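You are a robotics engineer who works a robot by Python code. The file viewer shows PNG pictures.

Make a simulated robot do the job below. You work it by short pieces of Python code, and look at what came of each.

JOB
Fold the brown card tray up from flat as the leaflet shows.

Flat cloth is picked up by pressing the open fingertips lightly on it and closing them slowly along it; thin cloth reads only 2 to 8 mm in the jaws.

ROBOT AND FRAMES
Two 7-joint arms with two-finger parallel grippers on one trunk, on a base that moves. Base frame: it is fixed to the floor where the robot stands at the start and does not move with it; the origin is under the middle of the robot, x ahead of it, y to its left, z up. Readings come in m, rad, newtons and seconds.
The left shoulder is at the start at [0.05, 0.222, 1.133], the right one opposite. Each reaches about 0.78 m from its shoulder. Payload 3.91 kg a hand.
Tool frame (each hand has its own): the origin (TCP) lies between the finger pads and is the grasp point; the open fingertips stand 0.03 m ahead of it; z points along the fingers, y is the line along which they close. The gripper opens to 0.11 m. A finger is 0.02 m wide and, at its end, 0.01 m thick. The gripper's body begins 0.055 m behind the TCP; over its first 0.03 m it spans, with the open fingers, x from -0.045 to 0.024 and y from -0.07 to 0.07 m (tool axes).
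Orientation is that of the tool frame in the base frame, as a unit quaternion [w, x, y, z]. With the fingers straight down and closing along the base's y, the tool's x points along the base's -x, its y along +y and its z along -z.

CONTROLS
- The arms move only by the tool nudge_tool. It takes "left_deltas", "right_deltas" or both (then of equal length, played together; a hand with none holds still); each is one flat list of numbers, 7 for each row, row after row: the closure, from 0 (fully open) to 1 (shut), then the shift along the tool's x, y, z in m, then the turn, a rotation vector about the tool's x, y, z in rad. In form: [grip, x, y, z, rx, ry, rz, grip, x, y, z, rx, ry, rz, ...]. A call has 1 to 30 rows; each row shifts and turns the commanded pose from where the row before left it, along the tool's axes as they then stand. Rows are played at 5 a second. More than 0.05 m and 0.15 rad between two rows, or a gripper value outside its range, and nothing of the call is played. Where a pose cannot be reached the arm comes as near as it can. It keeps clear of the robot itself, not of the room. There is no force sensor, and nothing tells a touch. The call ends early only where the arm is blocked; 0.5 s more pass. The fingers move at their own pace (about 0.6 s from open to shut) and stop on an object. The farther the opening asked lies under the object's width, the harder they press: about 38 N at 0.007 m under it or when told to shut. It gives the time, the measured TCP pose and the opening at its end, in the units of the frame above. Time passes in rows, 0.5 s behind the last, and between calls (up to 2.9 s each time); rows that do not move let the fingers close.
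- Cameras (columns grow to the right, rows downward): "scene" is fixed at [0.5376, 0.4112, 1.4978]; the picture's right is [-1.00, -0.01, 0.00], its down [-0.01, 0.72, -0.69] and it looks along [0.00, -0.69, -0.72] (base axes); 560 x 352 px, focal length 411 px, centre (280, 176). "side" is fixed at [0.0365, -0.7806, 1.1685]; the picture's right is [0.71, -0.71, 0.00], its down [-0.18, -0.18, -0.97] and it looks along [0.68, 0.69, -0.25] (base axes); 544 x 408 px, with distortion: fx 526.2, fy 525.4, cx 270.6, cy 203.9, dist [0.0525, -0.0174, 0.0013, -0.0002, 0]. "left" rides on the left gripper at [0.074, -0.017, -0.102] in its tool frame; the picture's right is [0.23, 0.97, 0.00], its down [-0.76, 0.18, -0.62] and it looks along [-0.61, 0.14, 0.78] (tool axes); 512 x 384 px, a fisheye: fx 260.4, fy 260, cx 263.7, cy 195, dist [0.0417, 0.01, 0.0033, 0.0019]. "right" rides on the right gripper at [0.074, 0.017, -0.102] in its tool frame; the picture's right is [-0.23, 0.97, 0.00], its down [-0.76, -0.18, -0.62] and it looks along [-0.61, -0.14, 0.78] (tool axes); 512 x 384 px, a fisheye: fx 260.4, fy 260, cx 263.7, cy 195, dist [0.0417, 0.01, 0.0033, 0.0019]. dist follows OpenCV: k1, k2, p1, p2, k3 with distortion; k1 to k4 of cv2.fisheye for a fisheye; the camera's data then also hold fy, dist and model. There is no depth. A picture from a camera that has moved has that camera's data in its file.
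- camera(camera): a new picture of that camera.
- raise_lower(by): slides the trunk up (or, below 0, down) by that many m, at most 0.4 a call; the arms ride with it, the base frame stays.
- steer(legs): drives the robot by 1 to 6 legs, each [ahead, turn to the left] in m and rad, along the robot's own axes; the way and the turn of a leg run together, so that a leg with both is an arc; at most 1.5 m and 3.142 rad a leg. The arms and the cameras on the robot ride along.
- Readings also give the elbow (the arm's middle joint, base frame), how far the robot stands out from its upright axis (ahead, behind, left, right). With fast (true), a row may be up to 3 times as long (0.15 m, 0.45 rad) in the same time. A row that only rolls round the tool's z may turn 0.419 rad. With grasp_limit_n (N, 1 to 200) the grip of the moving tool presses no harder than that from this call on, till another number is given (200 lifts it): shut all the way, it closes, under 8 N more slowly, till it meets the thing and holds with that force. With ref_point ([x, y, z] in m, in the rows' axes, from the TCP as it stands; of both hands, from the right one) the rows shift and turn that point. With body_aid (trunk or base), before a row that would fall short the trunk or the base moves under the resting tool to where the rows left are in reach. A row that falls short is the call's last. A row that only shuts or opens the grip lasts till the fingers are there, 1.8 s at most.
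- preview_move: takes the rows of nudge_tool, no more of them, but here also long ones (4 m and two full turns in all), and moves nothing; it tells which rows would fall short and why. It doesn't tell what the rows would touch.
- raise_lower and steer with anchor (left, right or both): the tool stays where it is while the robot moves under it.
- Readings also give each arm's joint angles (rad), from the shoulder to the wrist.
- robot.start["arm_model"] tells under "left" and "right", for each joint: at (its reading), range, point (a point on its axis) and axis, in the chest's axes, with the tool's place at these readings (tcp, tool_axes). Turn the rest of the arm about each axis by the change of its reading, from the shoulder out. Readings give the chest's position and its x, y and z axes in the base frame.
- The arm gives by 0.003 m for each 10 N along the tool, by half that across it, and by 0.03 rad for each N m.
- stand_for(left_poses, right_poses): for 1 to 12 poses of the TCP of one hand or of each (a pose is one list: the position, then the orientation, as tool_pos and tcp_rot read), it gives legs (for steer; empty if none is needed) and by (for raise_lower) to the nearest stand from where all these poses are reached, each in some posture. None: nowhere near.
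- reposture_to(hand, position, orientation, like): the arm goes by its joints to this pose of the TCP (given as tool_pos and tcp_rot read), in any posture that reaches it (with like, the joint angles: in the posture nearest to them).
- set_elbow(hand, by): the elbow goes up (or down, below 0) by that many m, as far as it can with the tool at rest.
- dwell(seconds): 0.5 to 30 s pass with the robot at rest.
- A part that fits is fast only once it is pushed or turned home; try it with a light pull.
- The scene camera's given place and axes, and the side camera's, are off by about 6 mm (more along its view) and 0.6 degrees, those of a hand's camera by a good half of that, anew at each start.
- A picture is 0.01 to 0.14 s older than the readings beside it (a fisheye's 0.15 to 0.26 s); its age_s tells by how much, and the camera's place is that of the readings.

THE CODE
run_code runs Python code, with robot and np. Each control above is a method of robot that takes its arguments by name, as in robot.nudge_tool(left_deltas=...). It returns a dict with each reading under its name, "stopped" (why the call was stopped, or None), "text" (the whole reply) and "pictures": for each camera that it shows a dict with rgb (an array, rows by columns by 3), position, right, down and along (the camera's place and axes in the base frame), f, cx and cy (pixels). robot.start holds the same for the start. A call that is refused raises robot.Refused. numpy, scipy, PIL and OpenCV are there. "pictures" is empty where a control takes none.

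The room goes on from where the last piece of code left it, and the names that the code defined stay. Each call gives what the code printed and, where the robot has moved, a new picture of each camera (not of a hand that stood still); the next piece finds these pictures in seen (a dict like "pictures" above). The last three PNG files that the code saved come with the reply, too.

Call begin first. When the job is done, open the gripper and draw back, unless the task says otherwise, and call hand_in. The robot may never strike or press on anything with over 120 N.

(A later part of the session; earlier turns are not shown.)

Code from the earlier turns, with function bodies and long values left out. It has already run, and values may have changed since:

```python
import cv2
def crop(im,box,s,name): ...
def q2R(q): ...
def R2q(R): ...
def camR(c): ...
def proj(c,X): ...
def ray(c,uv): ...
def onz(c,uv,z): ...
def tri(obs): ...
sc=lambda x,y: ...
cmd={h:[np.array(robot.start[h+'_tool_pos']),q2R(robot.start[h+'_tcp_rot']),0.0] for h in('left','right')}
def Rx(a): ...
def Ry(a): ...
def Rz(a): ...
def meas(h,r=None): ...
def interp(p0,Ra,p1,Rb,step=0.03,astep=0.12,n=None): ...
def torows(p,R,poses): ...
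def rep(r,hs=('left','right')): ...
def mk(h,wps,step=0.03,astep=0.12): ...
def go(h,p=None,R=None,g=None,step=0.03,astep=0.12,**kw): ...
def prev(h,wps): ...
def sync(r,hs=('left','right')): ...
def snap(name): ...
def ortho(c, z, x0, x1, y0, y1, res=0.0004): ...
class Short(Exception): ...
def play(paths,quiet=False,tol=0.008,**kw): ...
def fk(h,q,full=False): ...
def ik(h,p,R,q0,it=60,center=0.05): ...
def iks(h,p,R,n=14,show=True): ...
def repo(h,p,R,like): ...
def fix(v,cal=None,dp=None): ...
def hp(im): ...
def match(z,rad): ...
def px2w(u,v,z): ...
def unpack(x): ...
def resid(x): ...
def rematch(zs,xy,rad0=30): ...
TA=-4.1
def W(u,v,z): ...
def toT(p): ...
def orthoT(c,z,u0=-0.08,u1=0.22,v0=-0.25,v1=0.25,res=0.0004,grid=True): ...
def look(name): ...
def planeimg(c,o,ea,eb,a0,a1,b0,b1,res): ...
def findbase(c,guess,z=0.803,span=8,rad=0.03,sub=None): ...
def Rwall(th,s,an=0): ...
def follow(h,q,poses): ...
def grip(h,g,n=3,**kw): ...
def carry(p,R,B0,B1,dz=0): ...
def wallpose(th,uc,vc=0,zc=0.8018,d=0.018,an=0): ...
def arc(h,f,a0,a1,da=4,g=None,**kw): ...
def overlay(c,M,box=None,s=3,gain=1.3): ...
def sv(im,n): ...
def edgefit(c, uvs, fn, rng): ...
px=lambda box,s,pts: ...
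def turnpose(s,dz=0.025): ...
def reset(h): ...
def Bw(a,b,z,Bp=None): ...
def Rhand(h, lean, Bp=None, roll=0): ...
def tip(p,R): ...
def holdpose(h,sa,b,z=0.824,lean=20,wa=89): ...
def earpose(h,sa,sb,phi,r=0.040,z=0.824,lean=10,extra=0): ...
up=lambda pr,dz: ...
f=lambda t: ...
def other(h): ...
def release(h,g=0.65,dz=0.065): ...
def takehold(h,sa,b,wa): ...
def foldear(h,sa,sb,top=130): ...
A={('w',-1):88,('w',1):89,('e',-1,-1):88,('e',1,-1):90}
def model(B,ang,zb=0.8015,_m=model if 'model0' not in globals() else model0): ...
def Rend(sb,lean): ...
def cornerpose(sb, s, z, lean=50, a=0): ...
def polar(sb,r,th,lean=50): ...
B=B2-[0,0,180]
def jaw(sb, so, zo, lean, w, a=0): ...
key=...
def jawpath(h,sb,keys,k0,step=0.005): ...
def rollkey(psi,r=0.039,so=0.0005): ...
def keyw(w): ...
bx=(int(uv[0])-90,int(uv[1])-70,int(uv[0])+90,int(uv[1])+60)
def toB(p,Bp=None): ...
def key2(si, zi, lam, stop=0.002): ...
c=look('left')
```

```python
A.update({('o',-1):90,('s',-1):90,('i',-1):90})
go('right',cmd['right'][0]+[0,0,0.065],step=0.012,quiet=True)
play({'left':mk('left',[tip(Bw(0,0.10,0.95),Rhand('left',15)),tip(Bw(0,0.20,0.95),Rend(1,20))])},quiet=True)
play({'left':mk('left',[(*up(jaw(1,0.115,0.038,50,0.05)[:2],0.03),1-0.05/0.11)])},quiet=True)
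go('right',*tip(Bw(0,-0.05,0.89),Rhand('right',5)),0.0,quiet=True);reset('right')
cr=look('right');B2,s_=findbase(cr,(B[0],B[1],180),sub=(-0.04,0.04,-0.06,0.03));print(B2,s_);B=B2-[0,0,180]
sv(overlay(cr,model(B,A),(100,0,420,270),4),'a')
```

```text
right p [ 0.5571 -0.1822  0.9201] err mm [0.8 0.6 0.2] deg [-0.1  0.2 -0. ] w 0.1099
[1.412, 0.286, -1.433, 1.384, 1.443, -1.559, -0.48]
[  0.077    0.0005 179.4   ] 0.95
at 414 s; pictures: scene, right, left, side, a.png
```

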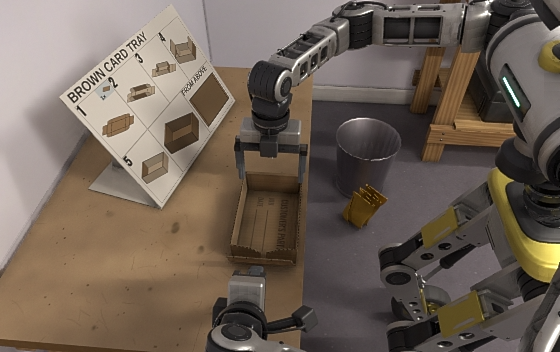

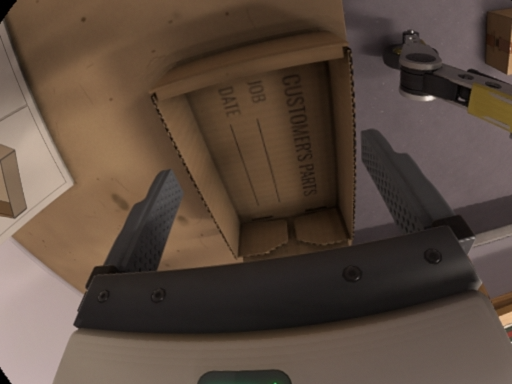

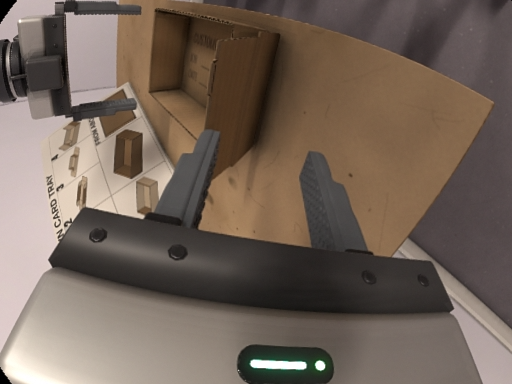

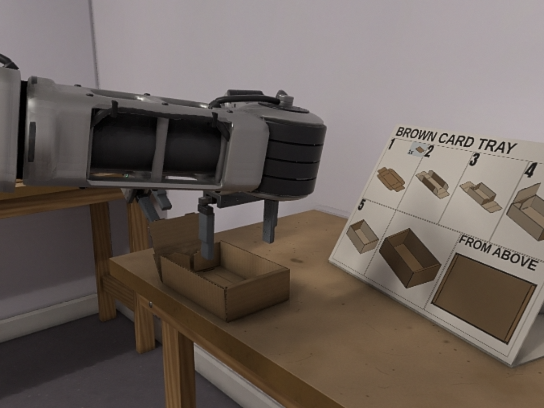

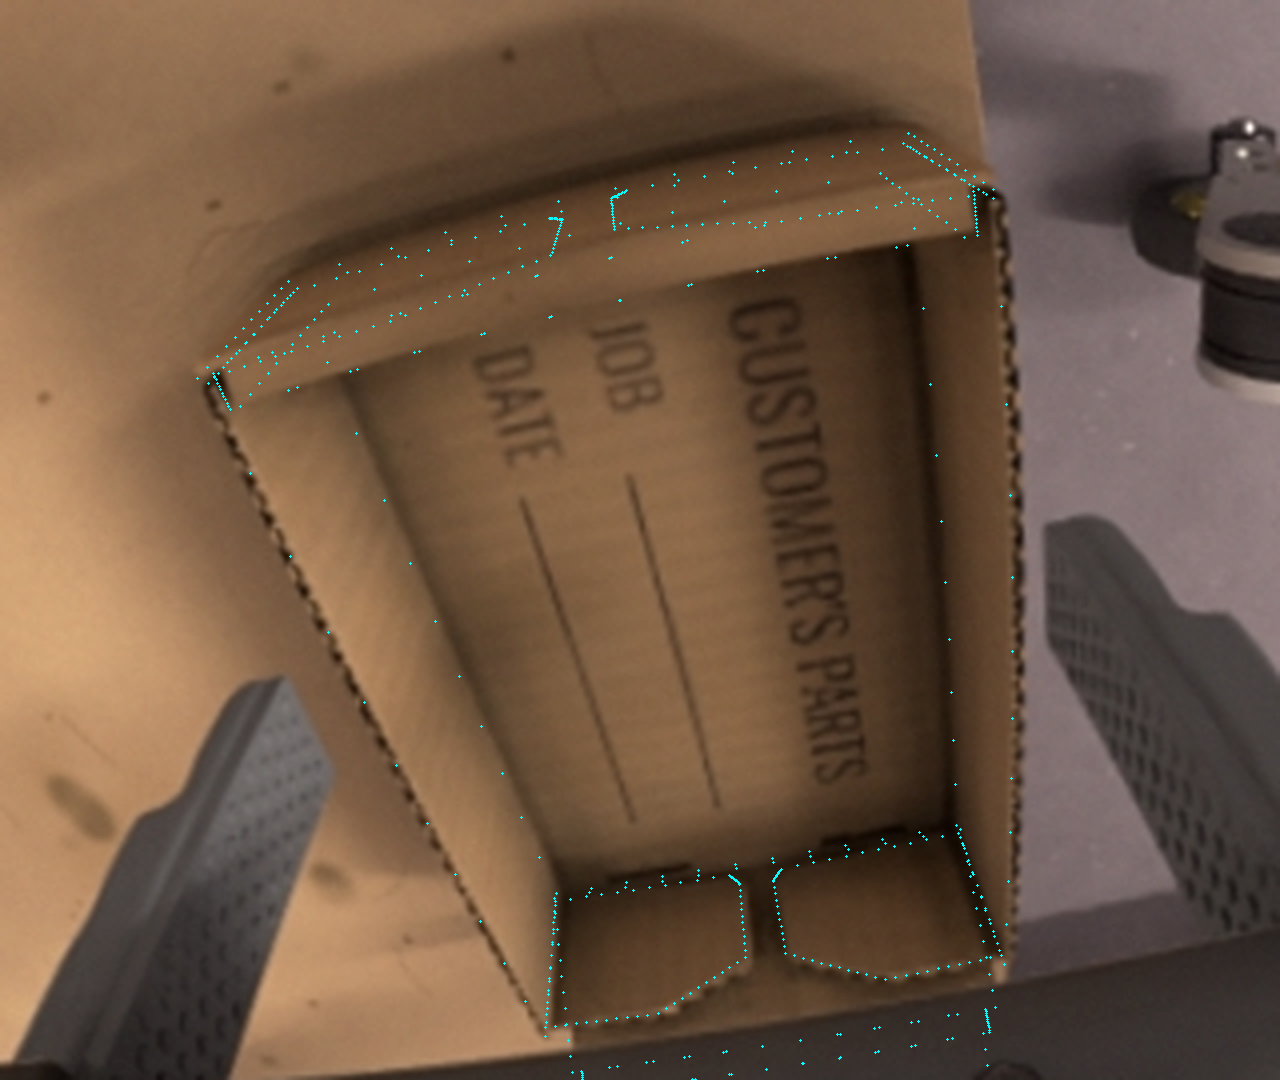

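```python
hp_=holdpose('right',-1,-0.062,lean=8,wa=88)
play({'right':mk('right',[(*up(hp_,0.065),0.75)])},quiet=True);grip('right',0.75,2,quiet=True)
go('right',*hp_,step=0.015,quiet=True);grip('right',1.0,5,grasp_limit_n=32)
print(prev('left',[jaw(1,*k)[:2] for k in key+[(0.0073,0.0175,-8,0.03)]]))
play({'left':jawpath('left',1,[(0.105,0.038,50,0.05)],(0.115,0.068,50,0.05),0.008)})
play({'left':jawpath('left',1,[(0.083,0.039,50,0.05),(0.045,0.047,50,0.05),(0.02,0.045,50,0.05),(0.002,0.038,50,0.05)],(0.105,0.038,50,0.05))})
sv(overlay(look('left'),None,(100,0,420,220),3),'b')
play({'left':jawpath('left',1,[(0.0005,0.038,38,0.05),(0.0005,0.034,26,0.05),(0.0005,0.031,22,0.05)],(0.002,0.038,50,0.05))})
c=look('left');A.update({('o',1):90,('s',1):52,('i',1):46})
sv(overlay(c,model(B,A),(0,0,420,270),3),'a')
```

```text
right p [ 0.4935 -0.1904  0.8535] err mm [-0.2  0.4 -0.2] deg [-0.1 -0.2  0.1] w 0.002
every row is in reach
left p [0.5797 0.079  0.8765] err mm [0.1 0.  0.1] deg [-0.1  0.1  0.1] w 0.05
left p [ 0.5724 -0.0212  0.8779] err mm [1.2 2.5 1.5] deg [-0.1  0.1  0.2] w 0.0499
left p [ 0.5698 -0.0431  0.8706] err mm [0.3 0.9 2.4] deg [0.1 0.  0. ] w 0.0499
at 428 s; pictures: scene, right, left, side, b.png, a.png
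```

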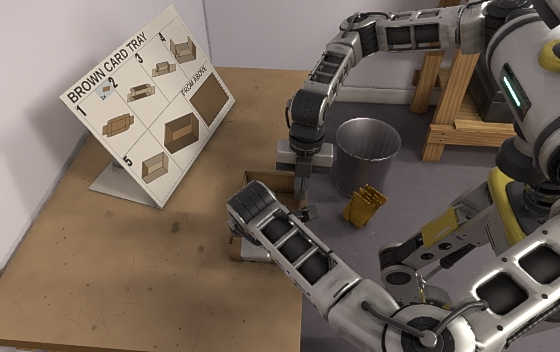

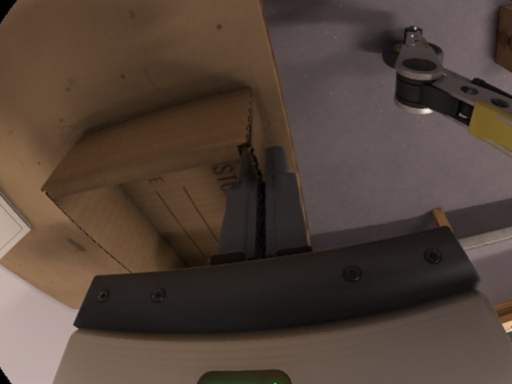

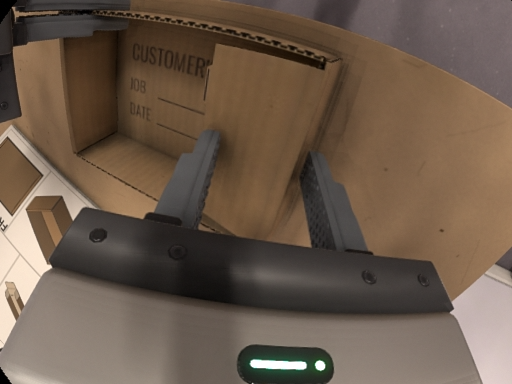

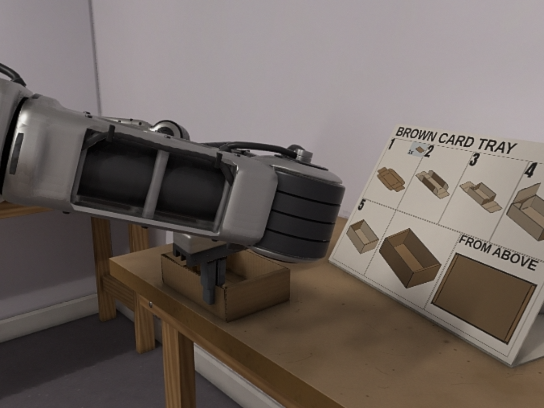

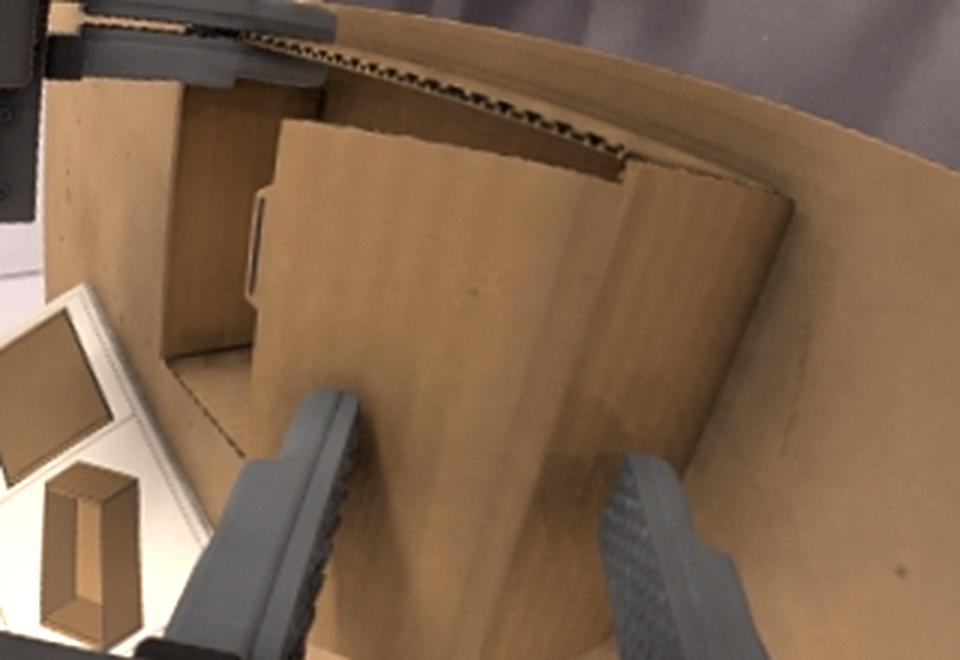

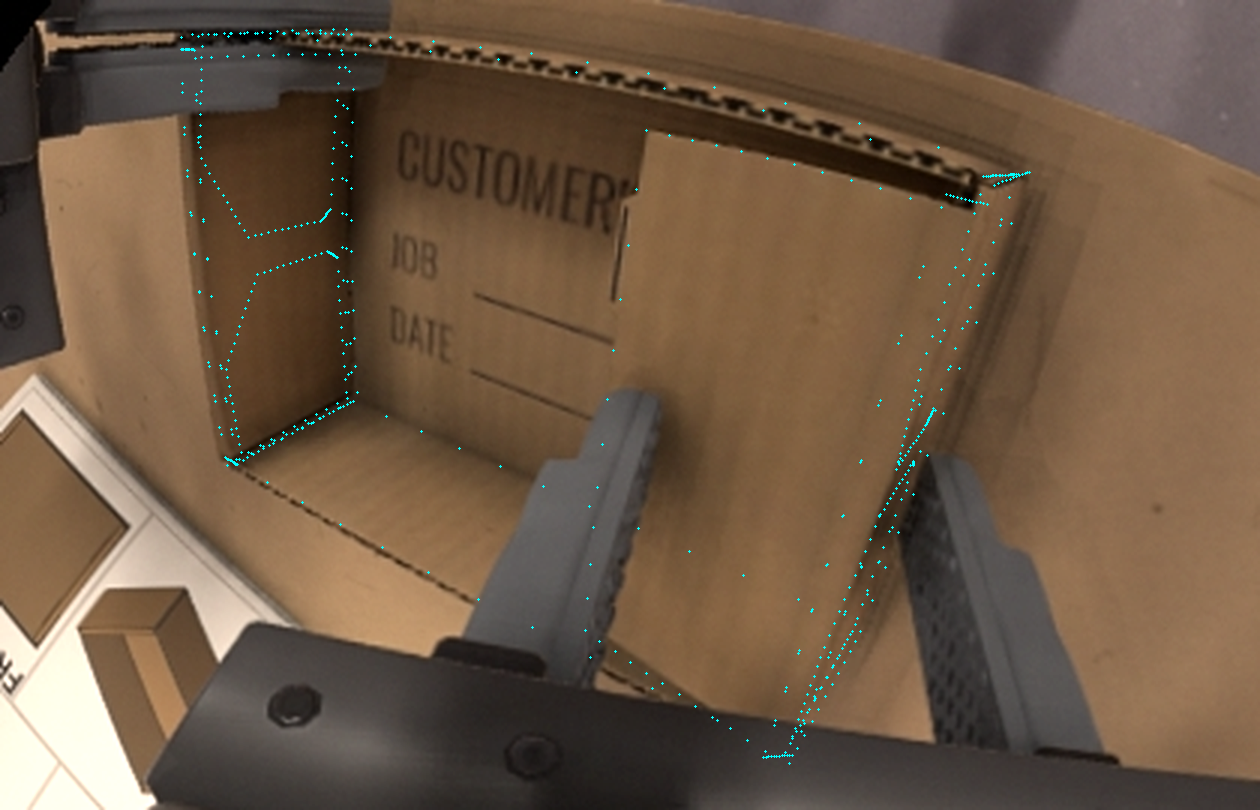

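```python
rows=[]
for w in np.arange(0.046,0.0255,-0.004): rows+=[jaw(1,*keyw(w)[0])]*2
play({'left':rows})
release('right',dz=0.075)
go('right',*tip(Bw(0.0,-0.047,0.88),Rhand('right',22)),0.0)
for k in [key2(-0.0245,0.020,4),key2(-0.025,0.016,-2),key2(-0.025,0.013,-8)]: print(np.round(k,4));play({'left':[jaw(1,*k)]*3})
c=look('right');uv=proj(c,Bw(0,0.085,0.82))[0]
bx=(int(uv[0])-90,int(uv[1])-70,int(uv[0])+90,int(uv[1])+60)
sv(overlay(c,None,bx,7,2.0),'a');sv(overlay(look('left'),None,(140,10,380,220),5,1.5),'b')
```

```text
left p [ 0.5697 -0.0389  0.8521] err mm [-0.2  0.8  2.4] deg [-0.3  0.1 -0. ] w 0.0261
right p [ 0.5578 -0.1877  0.9084] err mm [0.1 0.4 0.6] deg [-0.2  0.1 -0.2] w 0.11
[0.002  0.0181 4.     0.0266]
left p [ 0.5703 -0.0403  0.8504] err mm [0.6 1.4 1.4] deg [-0.3 -0.2  0. ] w 0.0266
[ 0.0033  0.017  -2.      0.0283]
left p [ 0.5695 -0.0441  0.8476] err mm [0.  0.3 1.1] deg [0.1 0.2 0.1] w 0.0264
[ 0.0073  0.0175 -8.      0.0326]
left p [ 0.57   -0.0457  0.845 ] err mm [ 0.6 -0.1  0. ] deg [ 0.  -0.   0.2] w 0.0326
at 439 s; pictures: scene, right, left, side, a.png, b.png
```

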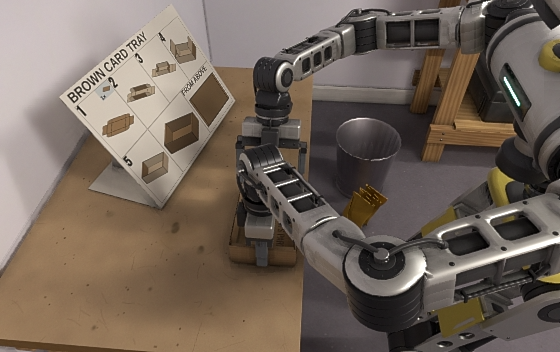

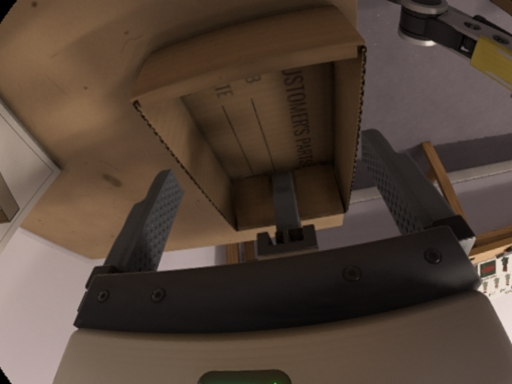

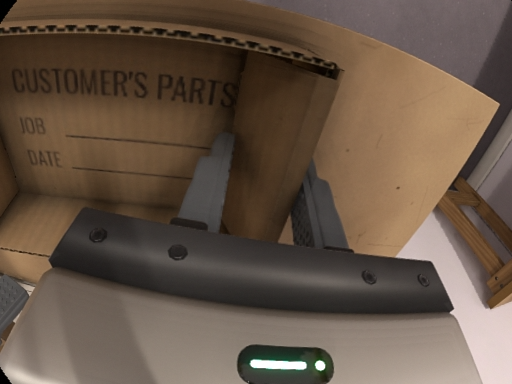

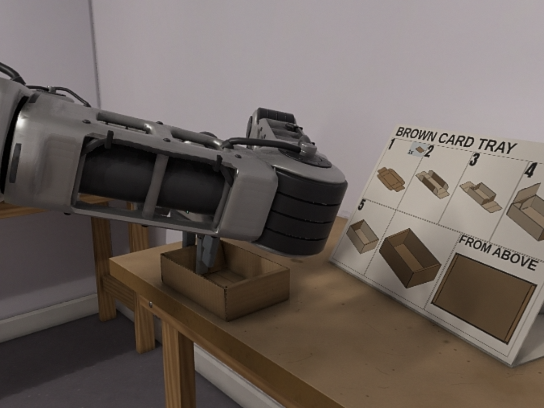

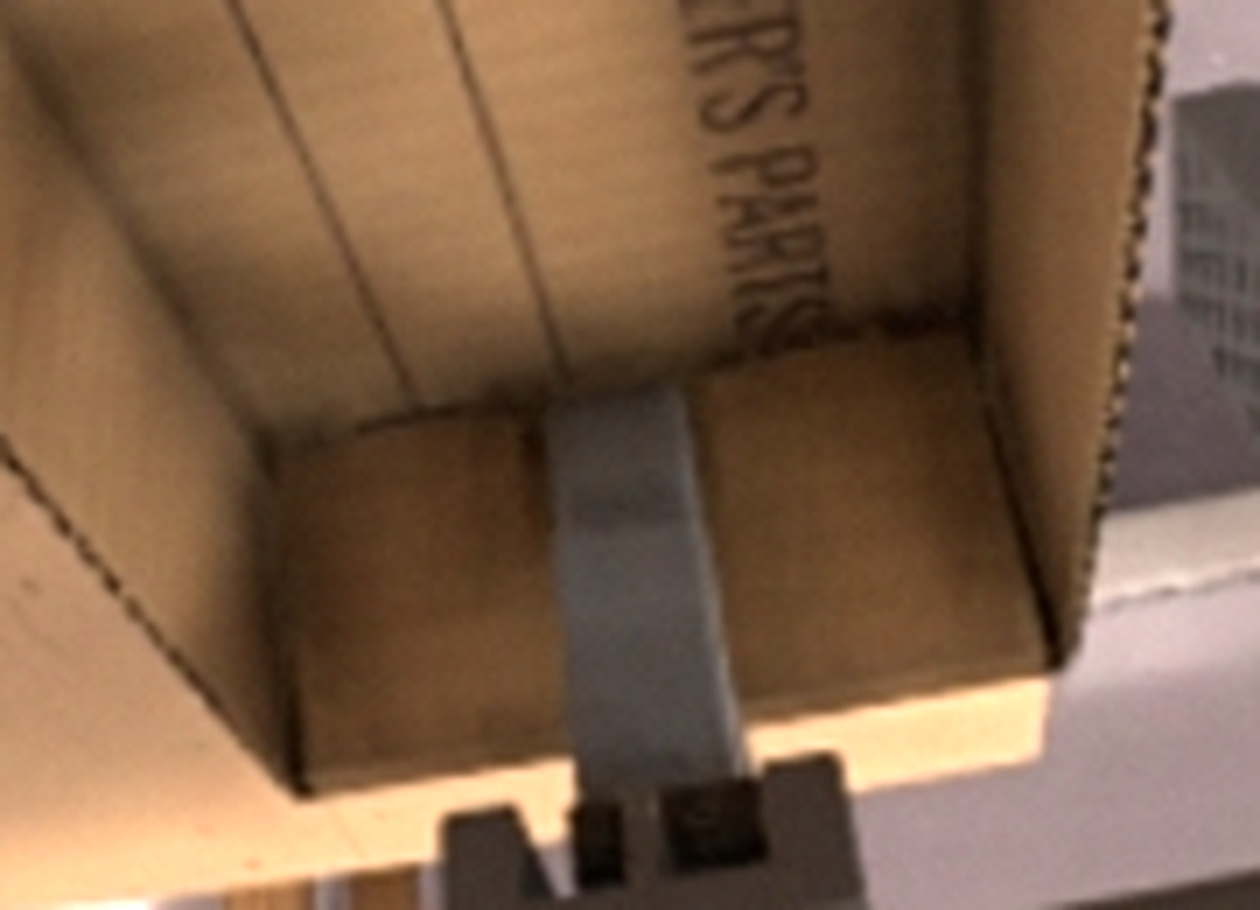

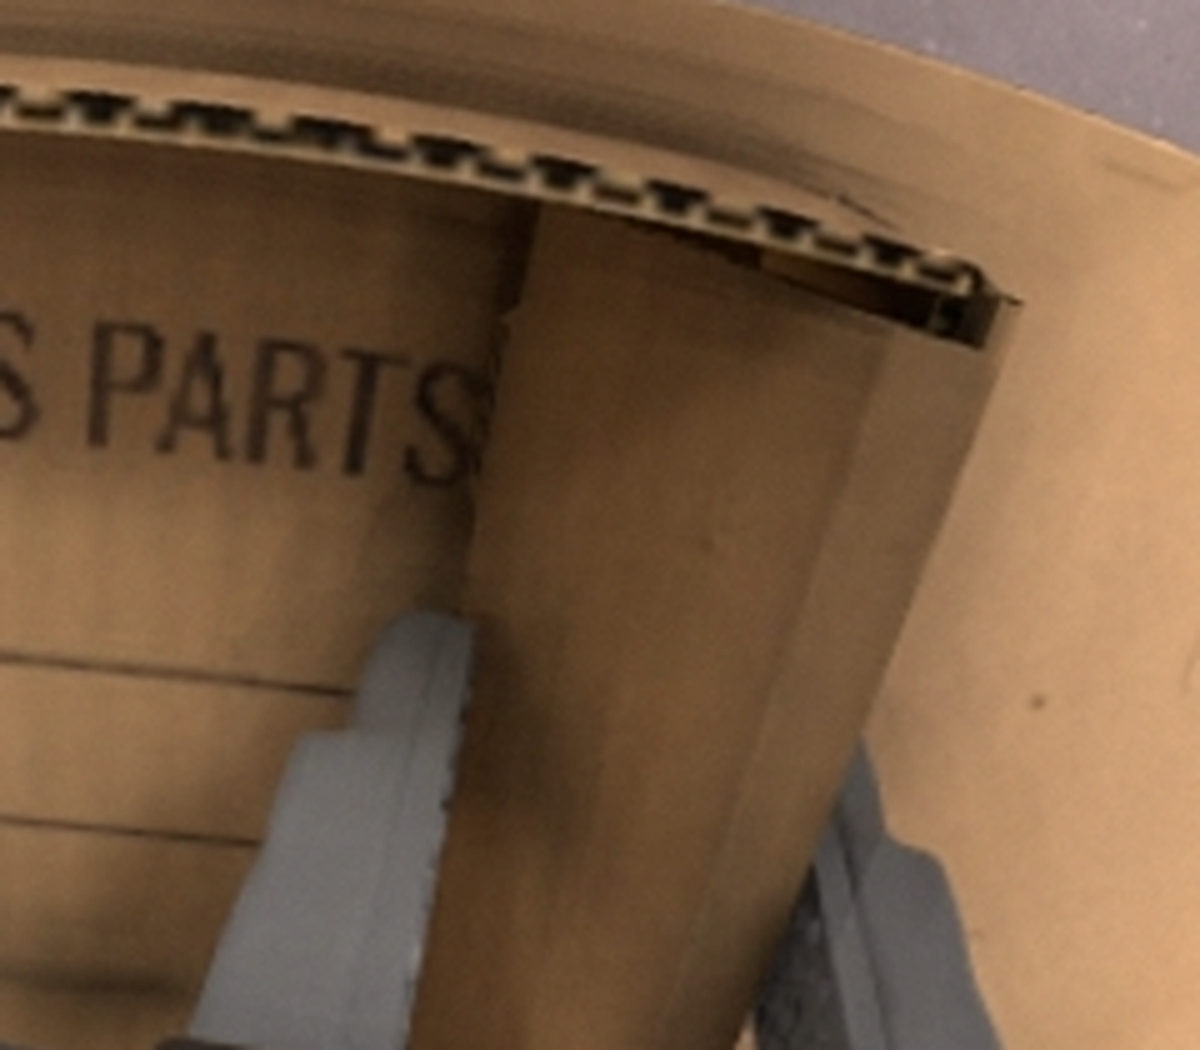

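```python
ok=True
for k in [(0.0073,0.0182,-8,0.027),(0.0073,0.0188,-8,0.023),(0.0073,0.0192,-8,0.019),(0.0066,0.0190,-7,0.015),(0.0050,0.0180,-4.5,0.0105),(0.0015,0.0165,-1,0.0065)]:
    r=play({'left':[jaw(1,*k)]*3})
    if r['left_gripper_width']-k[3]>0.0052: ok=False;break
sv(overlay(look('right'),None,bx,6,2.0),'a')
if ok:
    play({'left':[jaw(1,0.0040,0.0165,-1,0.016)]*4});play({'left':[jaw(1,0.0080,0.0165,-1,0.024)]*4})
sv(overlay(look('right'),None,bx,6,2.0),'b');sv(overlay(look('left'),None,(140,10,380,220),5,1.5),'c')
```

```text
left p [ 0.5696 -0.0424  0.8476] err mm [-0.   0.4  1.6] deg [-0.3 -0.1  0.1] w 0.0256
left p [ 0.5714 -0.041   0.8476] err mm [ 1.6 -0.2  0.7] deg [0.  0.1 0.1] w 0.0239
left p [ 0.5703 -0.0385  0.8481] err mm [0.4 0.3 0.5] deg [-0.5 -0.   0.1] w 0.02
left p [ 0.5699 -0.0365  0.8498] err mm [-0.2  0.5  1.9] deg [-0.3  0.1 -0. ] w 0.0146
left p [ 0.5703 -0.0346  0.847 ] err mm [ 0.1  0.5 -0.5] deg [-0.4  0.3  0. ] w 0.0115
left p [ 0.5704 -0.0346  0.8466] err mm [0.1 0.2 0.2] deg [-0.2 -0.1 -0.1] w 0.0091
left p [ 0.5711 -0.0364  0.8474] err mm [1.  0.7 1. ] deg [-0.1 -0.1 -0.1] w 0.0161
left p [ 0.5711 -0.0364  0.8475] err mm [1.  0.7 1.2] deg [-0.1 -0.1 -0.1] w 0.0241
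at 450 s; pictures: scene, left, side, a.png, b.png, c.png
```

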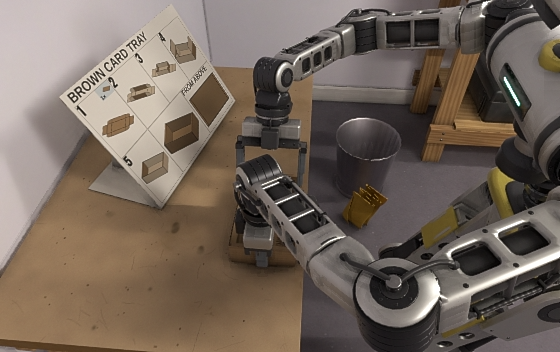

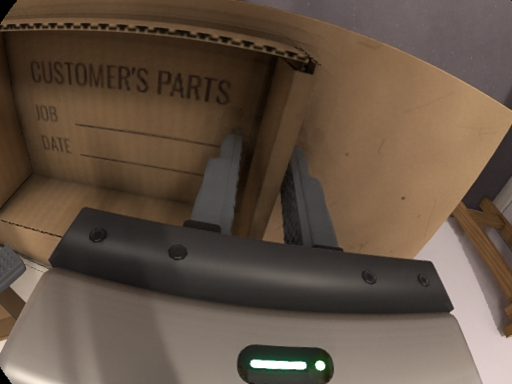

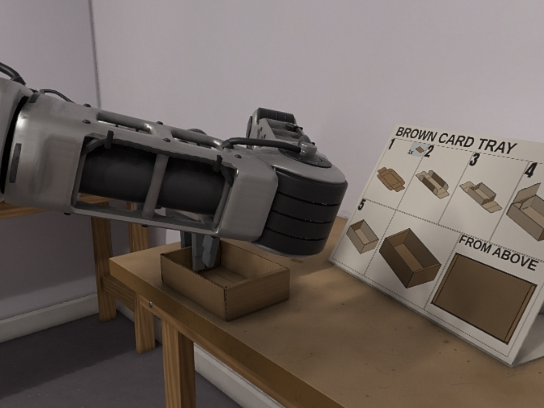

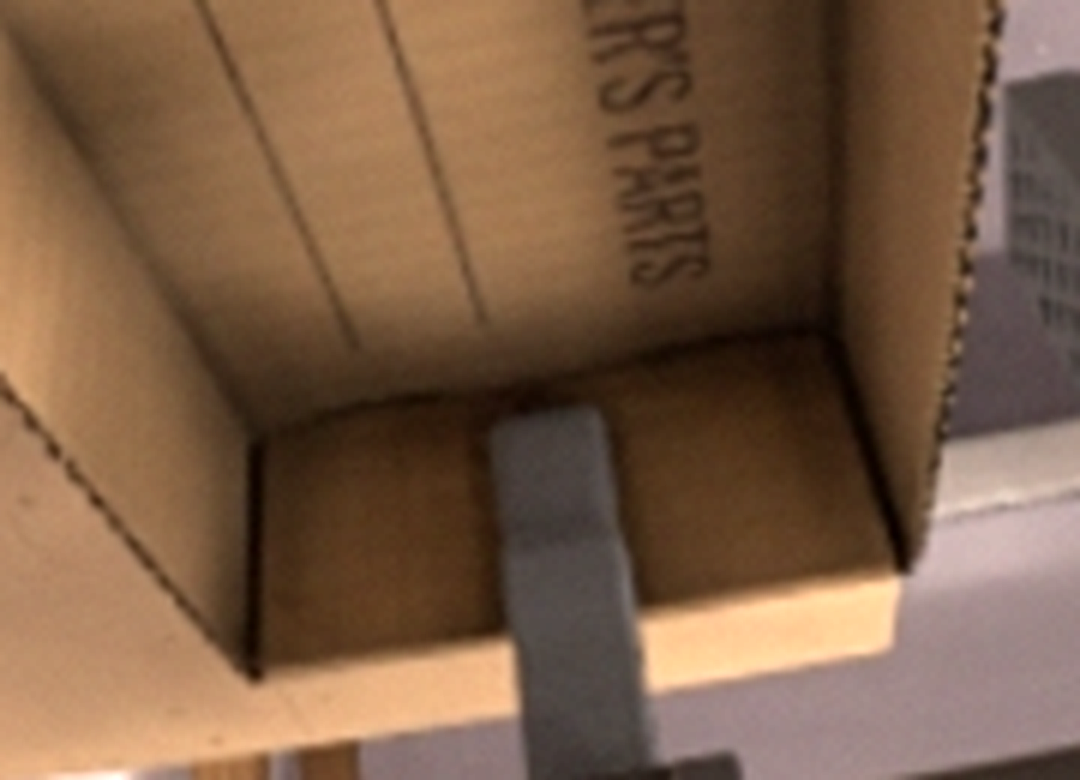

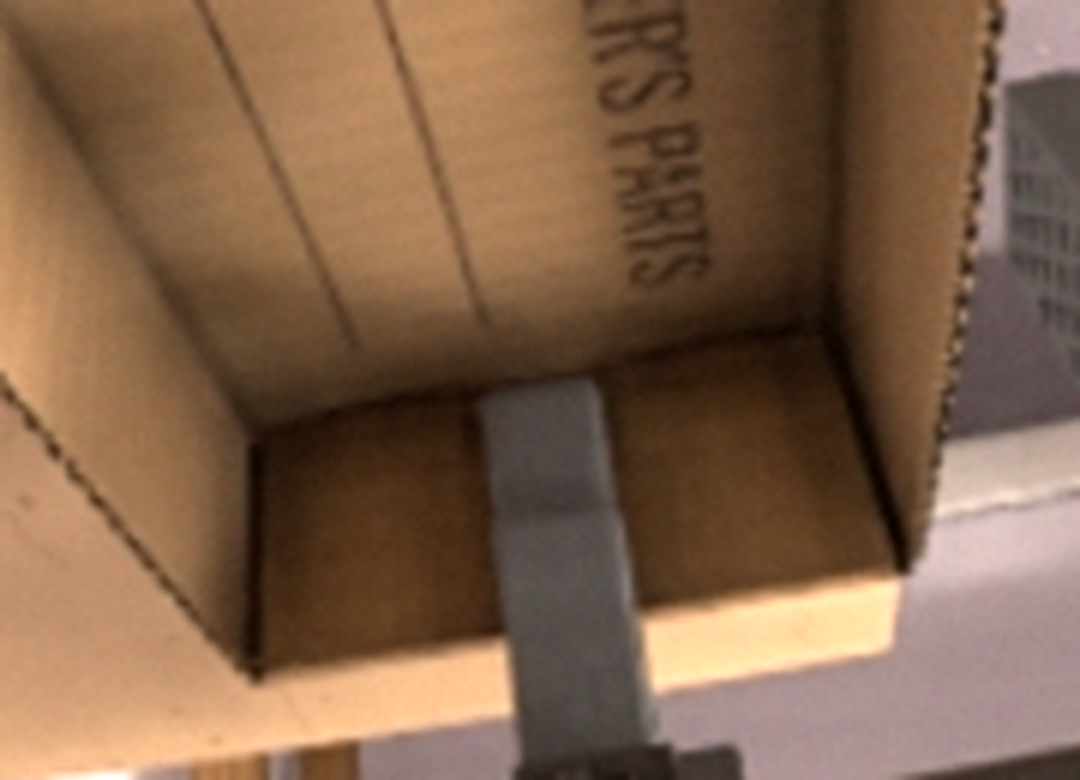

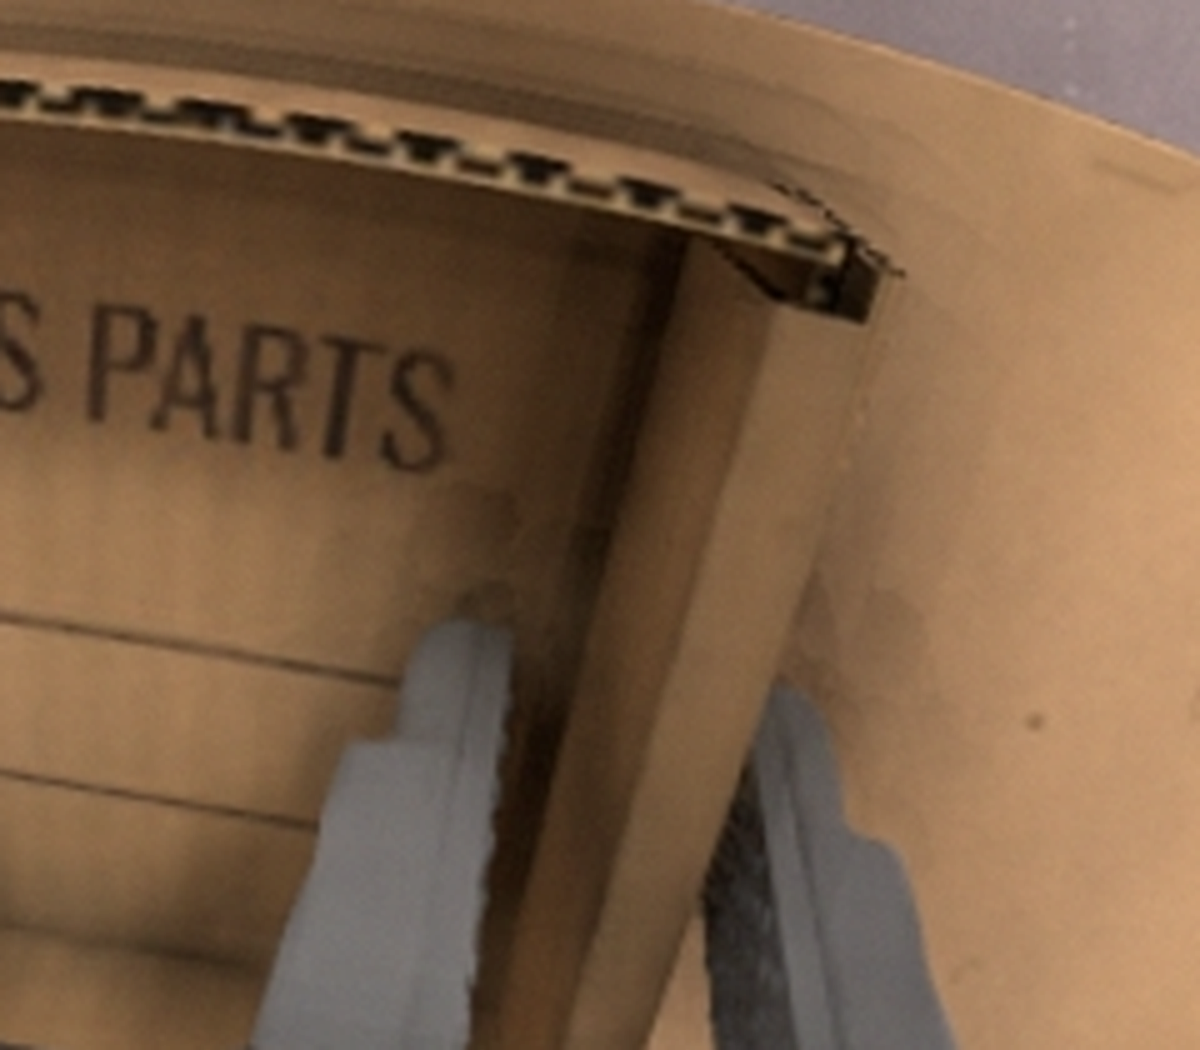

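```python
A.update({('o',1):90,('s',1):90,('i',1):90})
go('left',cmd['left'][0]+[0,0,0.07],step=0.012,quiet=True)
go('left',*tip(Bw(0,0.20,0.92),Rhand('left',15)),0.0,quiet=True)
go('right',*tip(Bw(0,0.035,0.875),Rhand('right',3)),quiet=True)
cr=look('right')
go('right',*tip(Bw(0,-0.20,0.92),Rhand('right',15)),quiet=True)
go('left',*tip(Bw(0,-0.035,0.875),Rhand('left',3)),quiet=True)
cl=look('left')
Bs=[findbase(c_,(B[0],B[1],180),sub=(-0.04,0.04,-0.06,0.06)) for c_ in(cr,cl)];print(Bs)
ims=[]
for c_,sb,(b2,_) in((cr,1,Bs[0]),(cl,-1,Bs[1])):
    Bp=b2-[0,0,180];Rb=Rz(TA+Bp[2])
    im=planeimg(c_,Bw(0,0,0.803,Bp),sb*Rb[:,1],Rb[:,0],0.055,0.115,-0.075,0.075,0.00012);im=np.clip(im*2.0,0,255).astype(np.uint8)
    for a0 in(0.02,-0.045):
        for bb in(0.089,0.093):
            for aa in(a0,a0+0.025): cv2.drawMarker(im,(int((0.075-aa)/0.00012),int((0.115-bb)/0.00012)),(0,255,255),cv2.MARKER_CROSS,7,1)
    ims.append(im)
sv(np.vstack(ims),'a');sv(overlay(cr,None,(120,0,420,260),4,1.7),'b');sv(overlay(cl,None,(100,0,400,260),4,1.5),'c')
```

```text
[(array([  0.0778,   0.0195, 179.    ]), 0.42), (array([  0.0788,  -0.021 , 179.4   ]), 0.39)]
at 461 s; pictures: scene, right, left, side, a.png, b.png, c.png
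```

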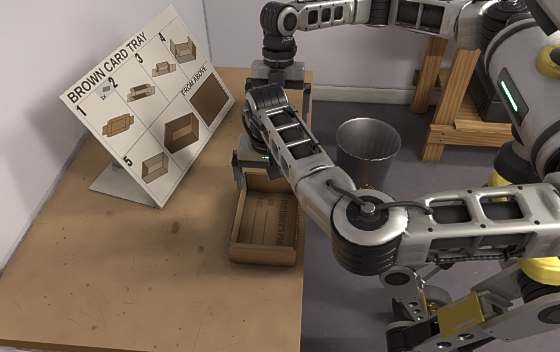

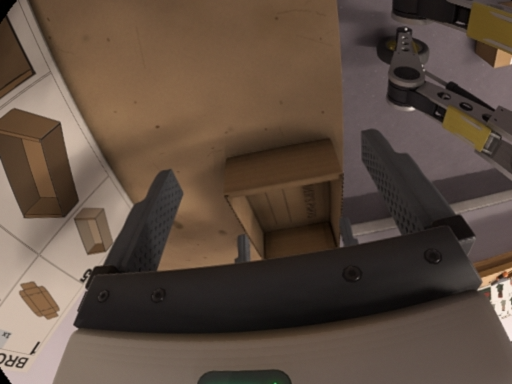

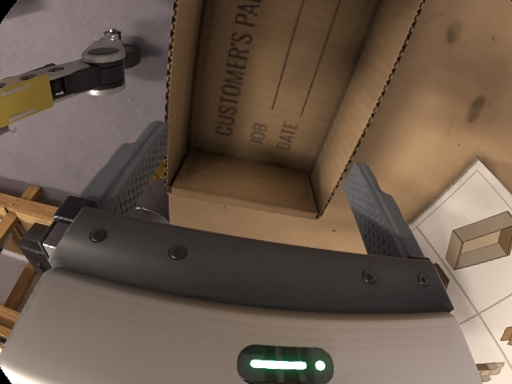

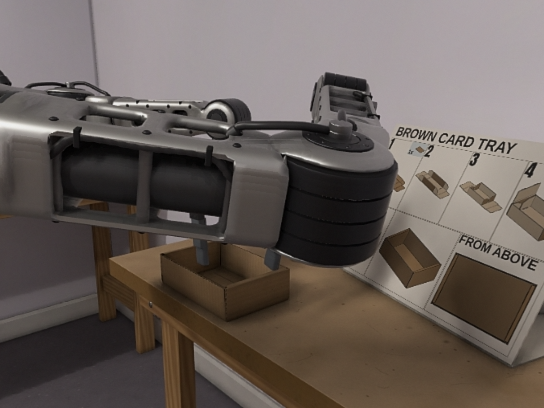

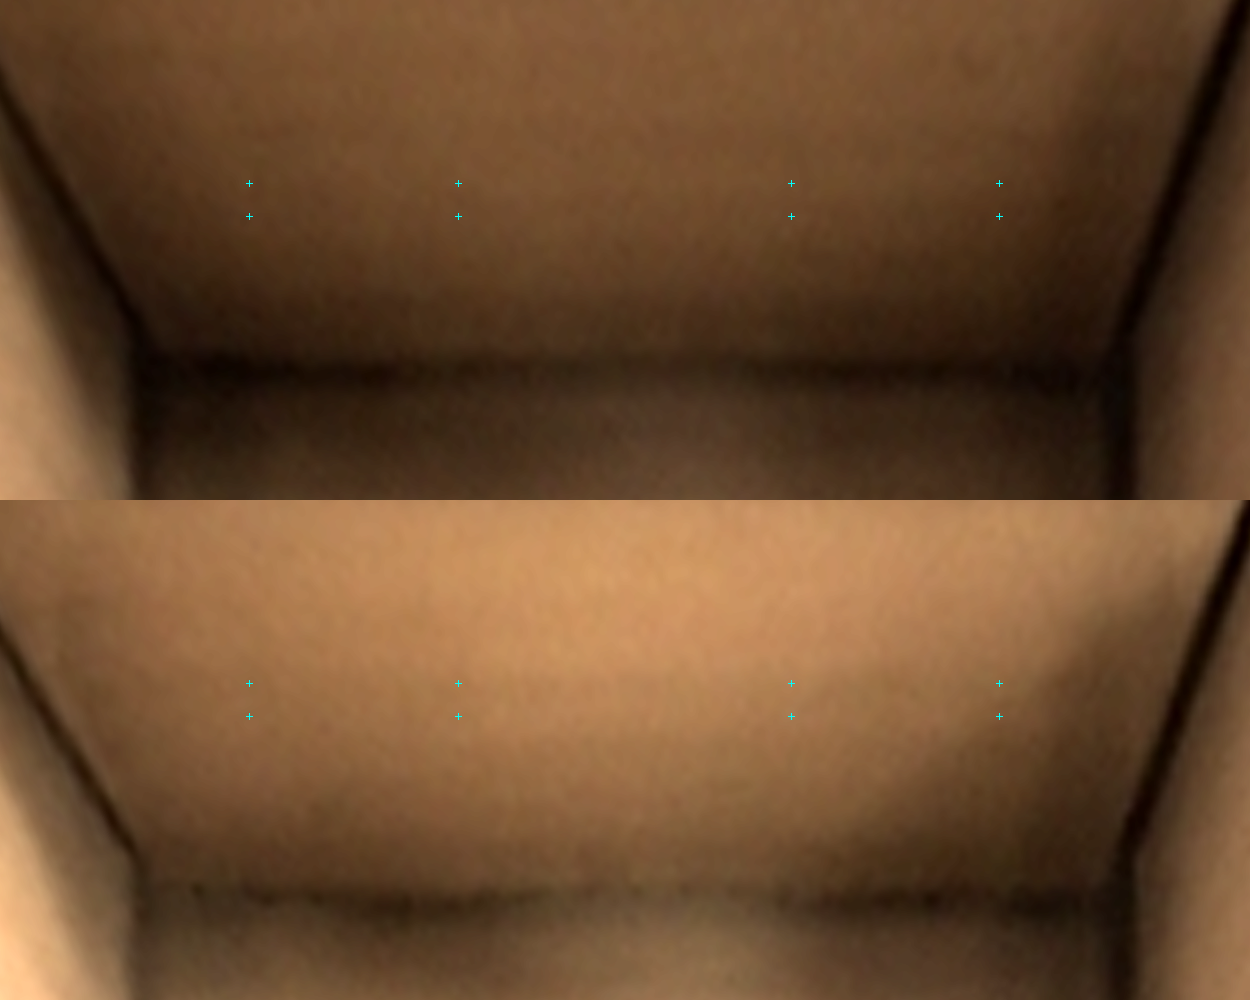

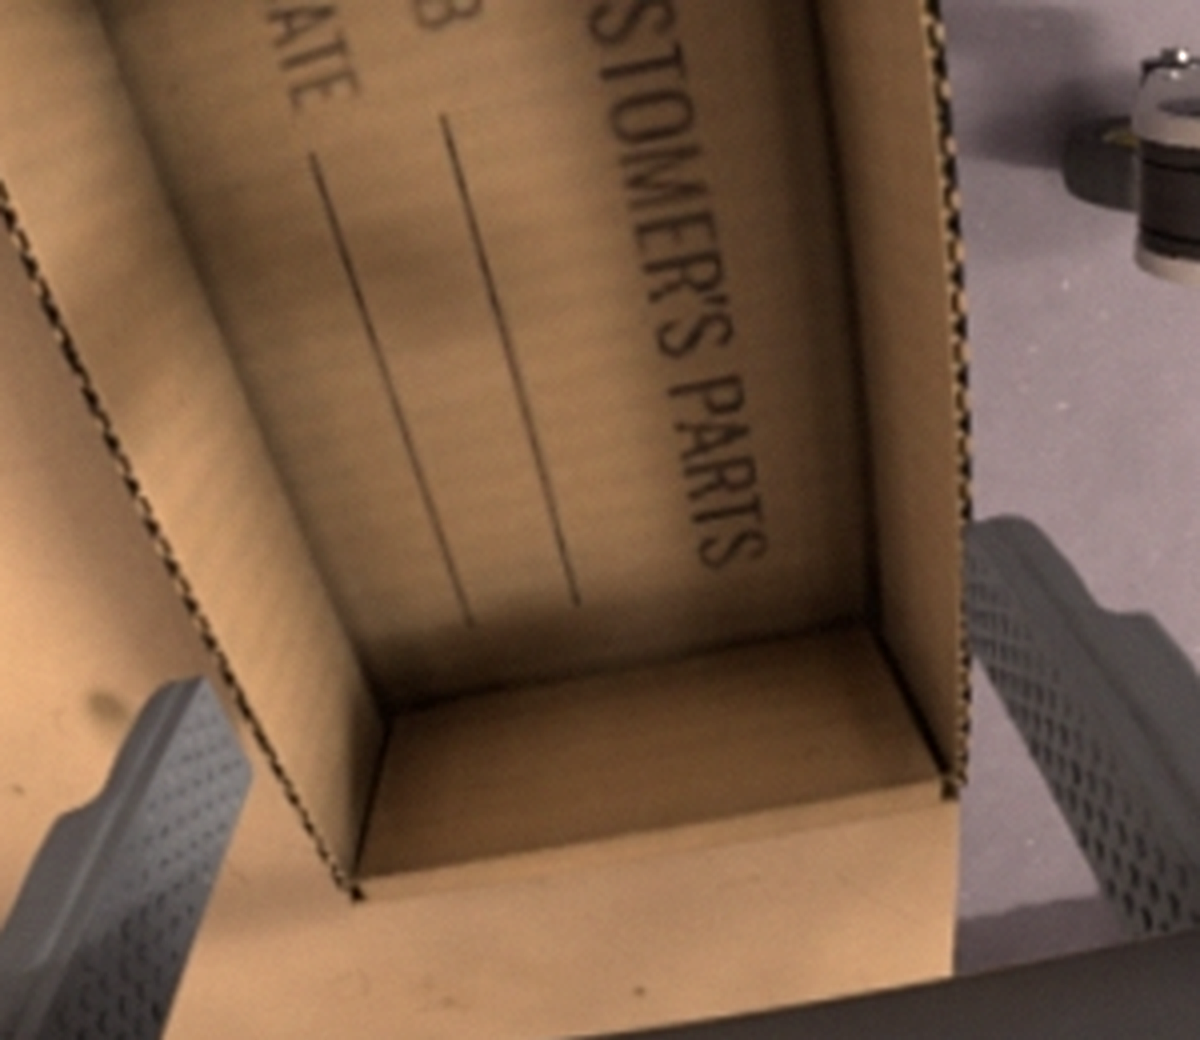

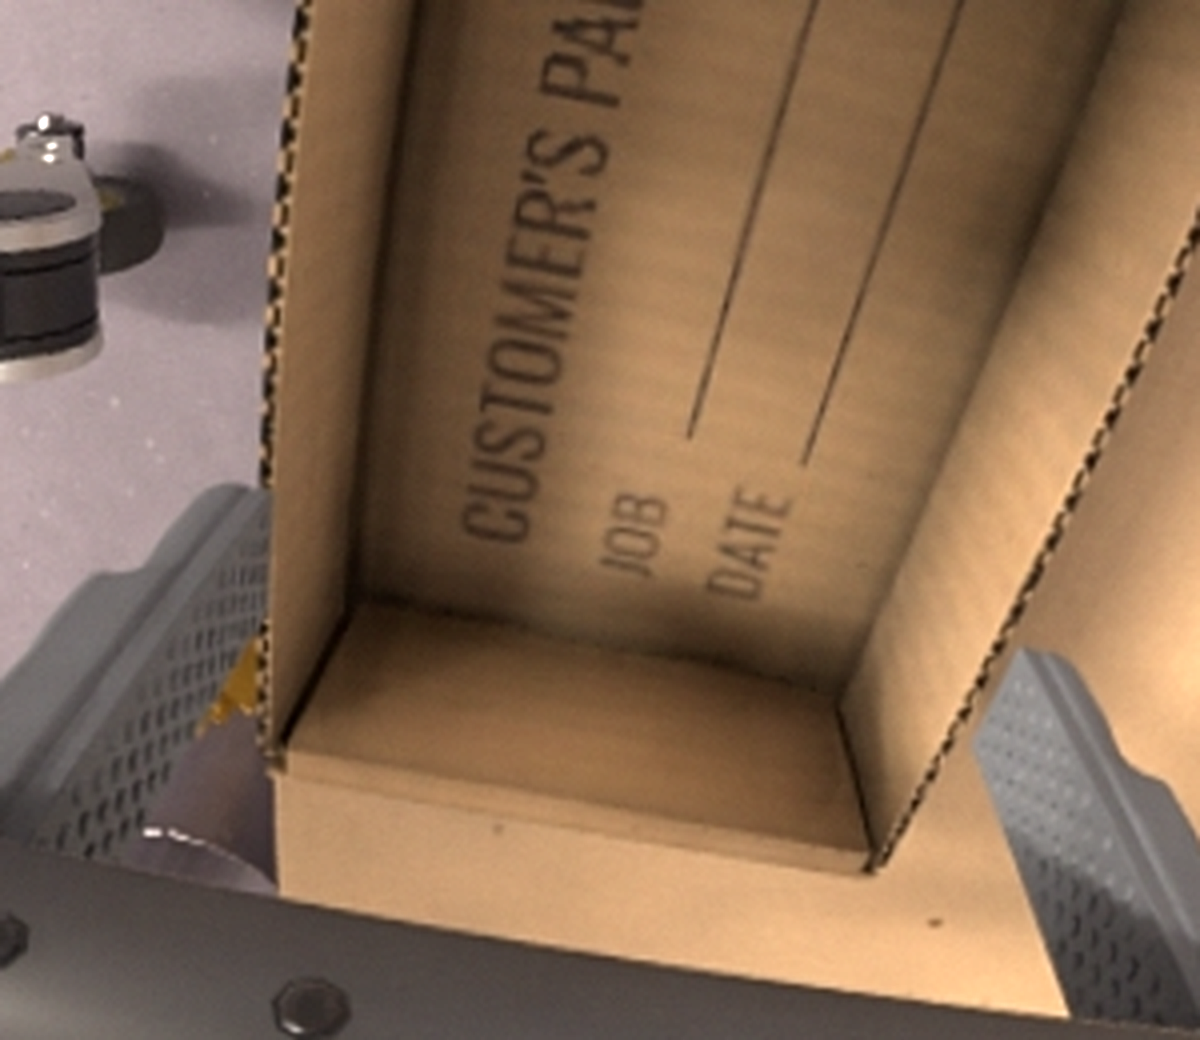

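```python
b2,s_=findbase(cl,(B[0],B[1],180),sub=(-0.04,0.04,0.0,0.075));print(b2,s_,findbase(cr,(B[0],B[1],180),sub=(-0.04,0.04,-0.075,0.0)))
B=b2-[0,0,180]
play({'left':mk('left',[tip(Bw(0,0.18,0.93),Rhand('left',20))])},quiet=True)
obsL=(W(0.05,0.25,0.92),Rhand('left',72))
hp_=holdpose('right',-1,0.0,lean=0,wa=88)
show=holdpose('right',-1,-0.02,z=0.95,lean=48,wa=88)
t1=prev('left',[obsL]);t2=prev('right',[up(hp_,0.07),hp_,up(hp_,0.12),show]);print(t1,t2)
assert t1==t2=='every row is in reach'
go('left',*obsL)
play({'right':mk('right',[(*up(hp_,0.065),0.75)])},quiet=True);grip('right',0.75,2,quiet=True)
go('right',*hp_,step=0.015,quiet=True);grip('right',1.0,5,grasp_limit_n=25)
play({'right':mk('right',[up(hp_,0.02),up(hp_,0.12),show],step=0.012,astep=0.07)})
c=look('left');sv(overlay(c,None,(110,20,410,260),4.5,1.8),'a')
```

```text
[  0.079    0.0019 178.8   ] 0.94 (array([  0.078,   0.002, 179.4  ]), 0.93)
every row is in reach every row is in reach
left p [0.5537 0.1219 0.9225] err mm [0.4 1.1 2.5] deg [-0.4 -0.   0.3] w 0.1097
right p [ 0.5013 -0.1231  0.8541] err mm [-0.  -0.2  0.1] deg [ 0.1 -0.1  0.3] w 0.0023
right p [ 0.4922 -0.1648  0.9698] err mm [-1.2 -0.2 -0.3] deg [-0.1  0.   0.3] w 0.0023
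at 477 s; pictures: scene, right, left, side, a.png
```

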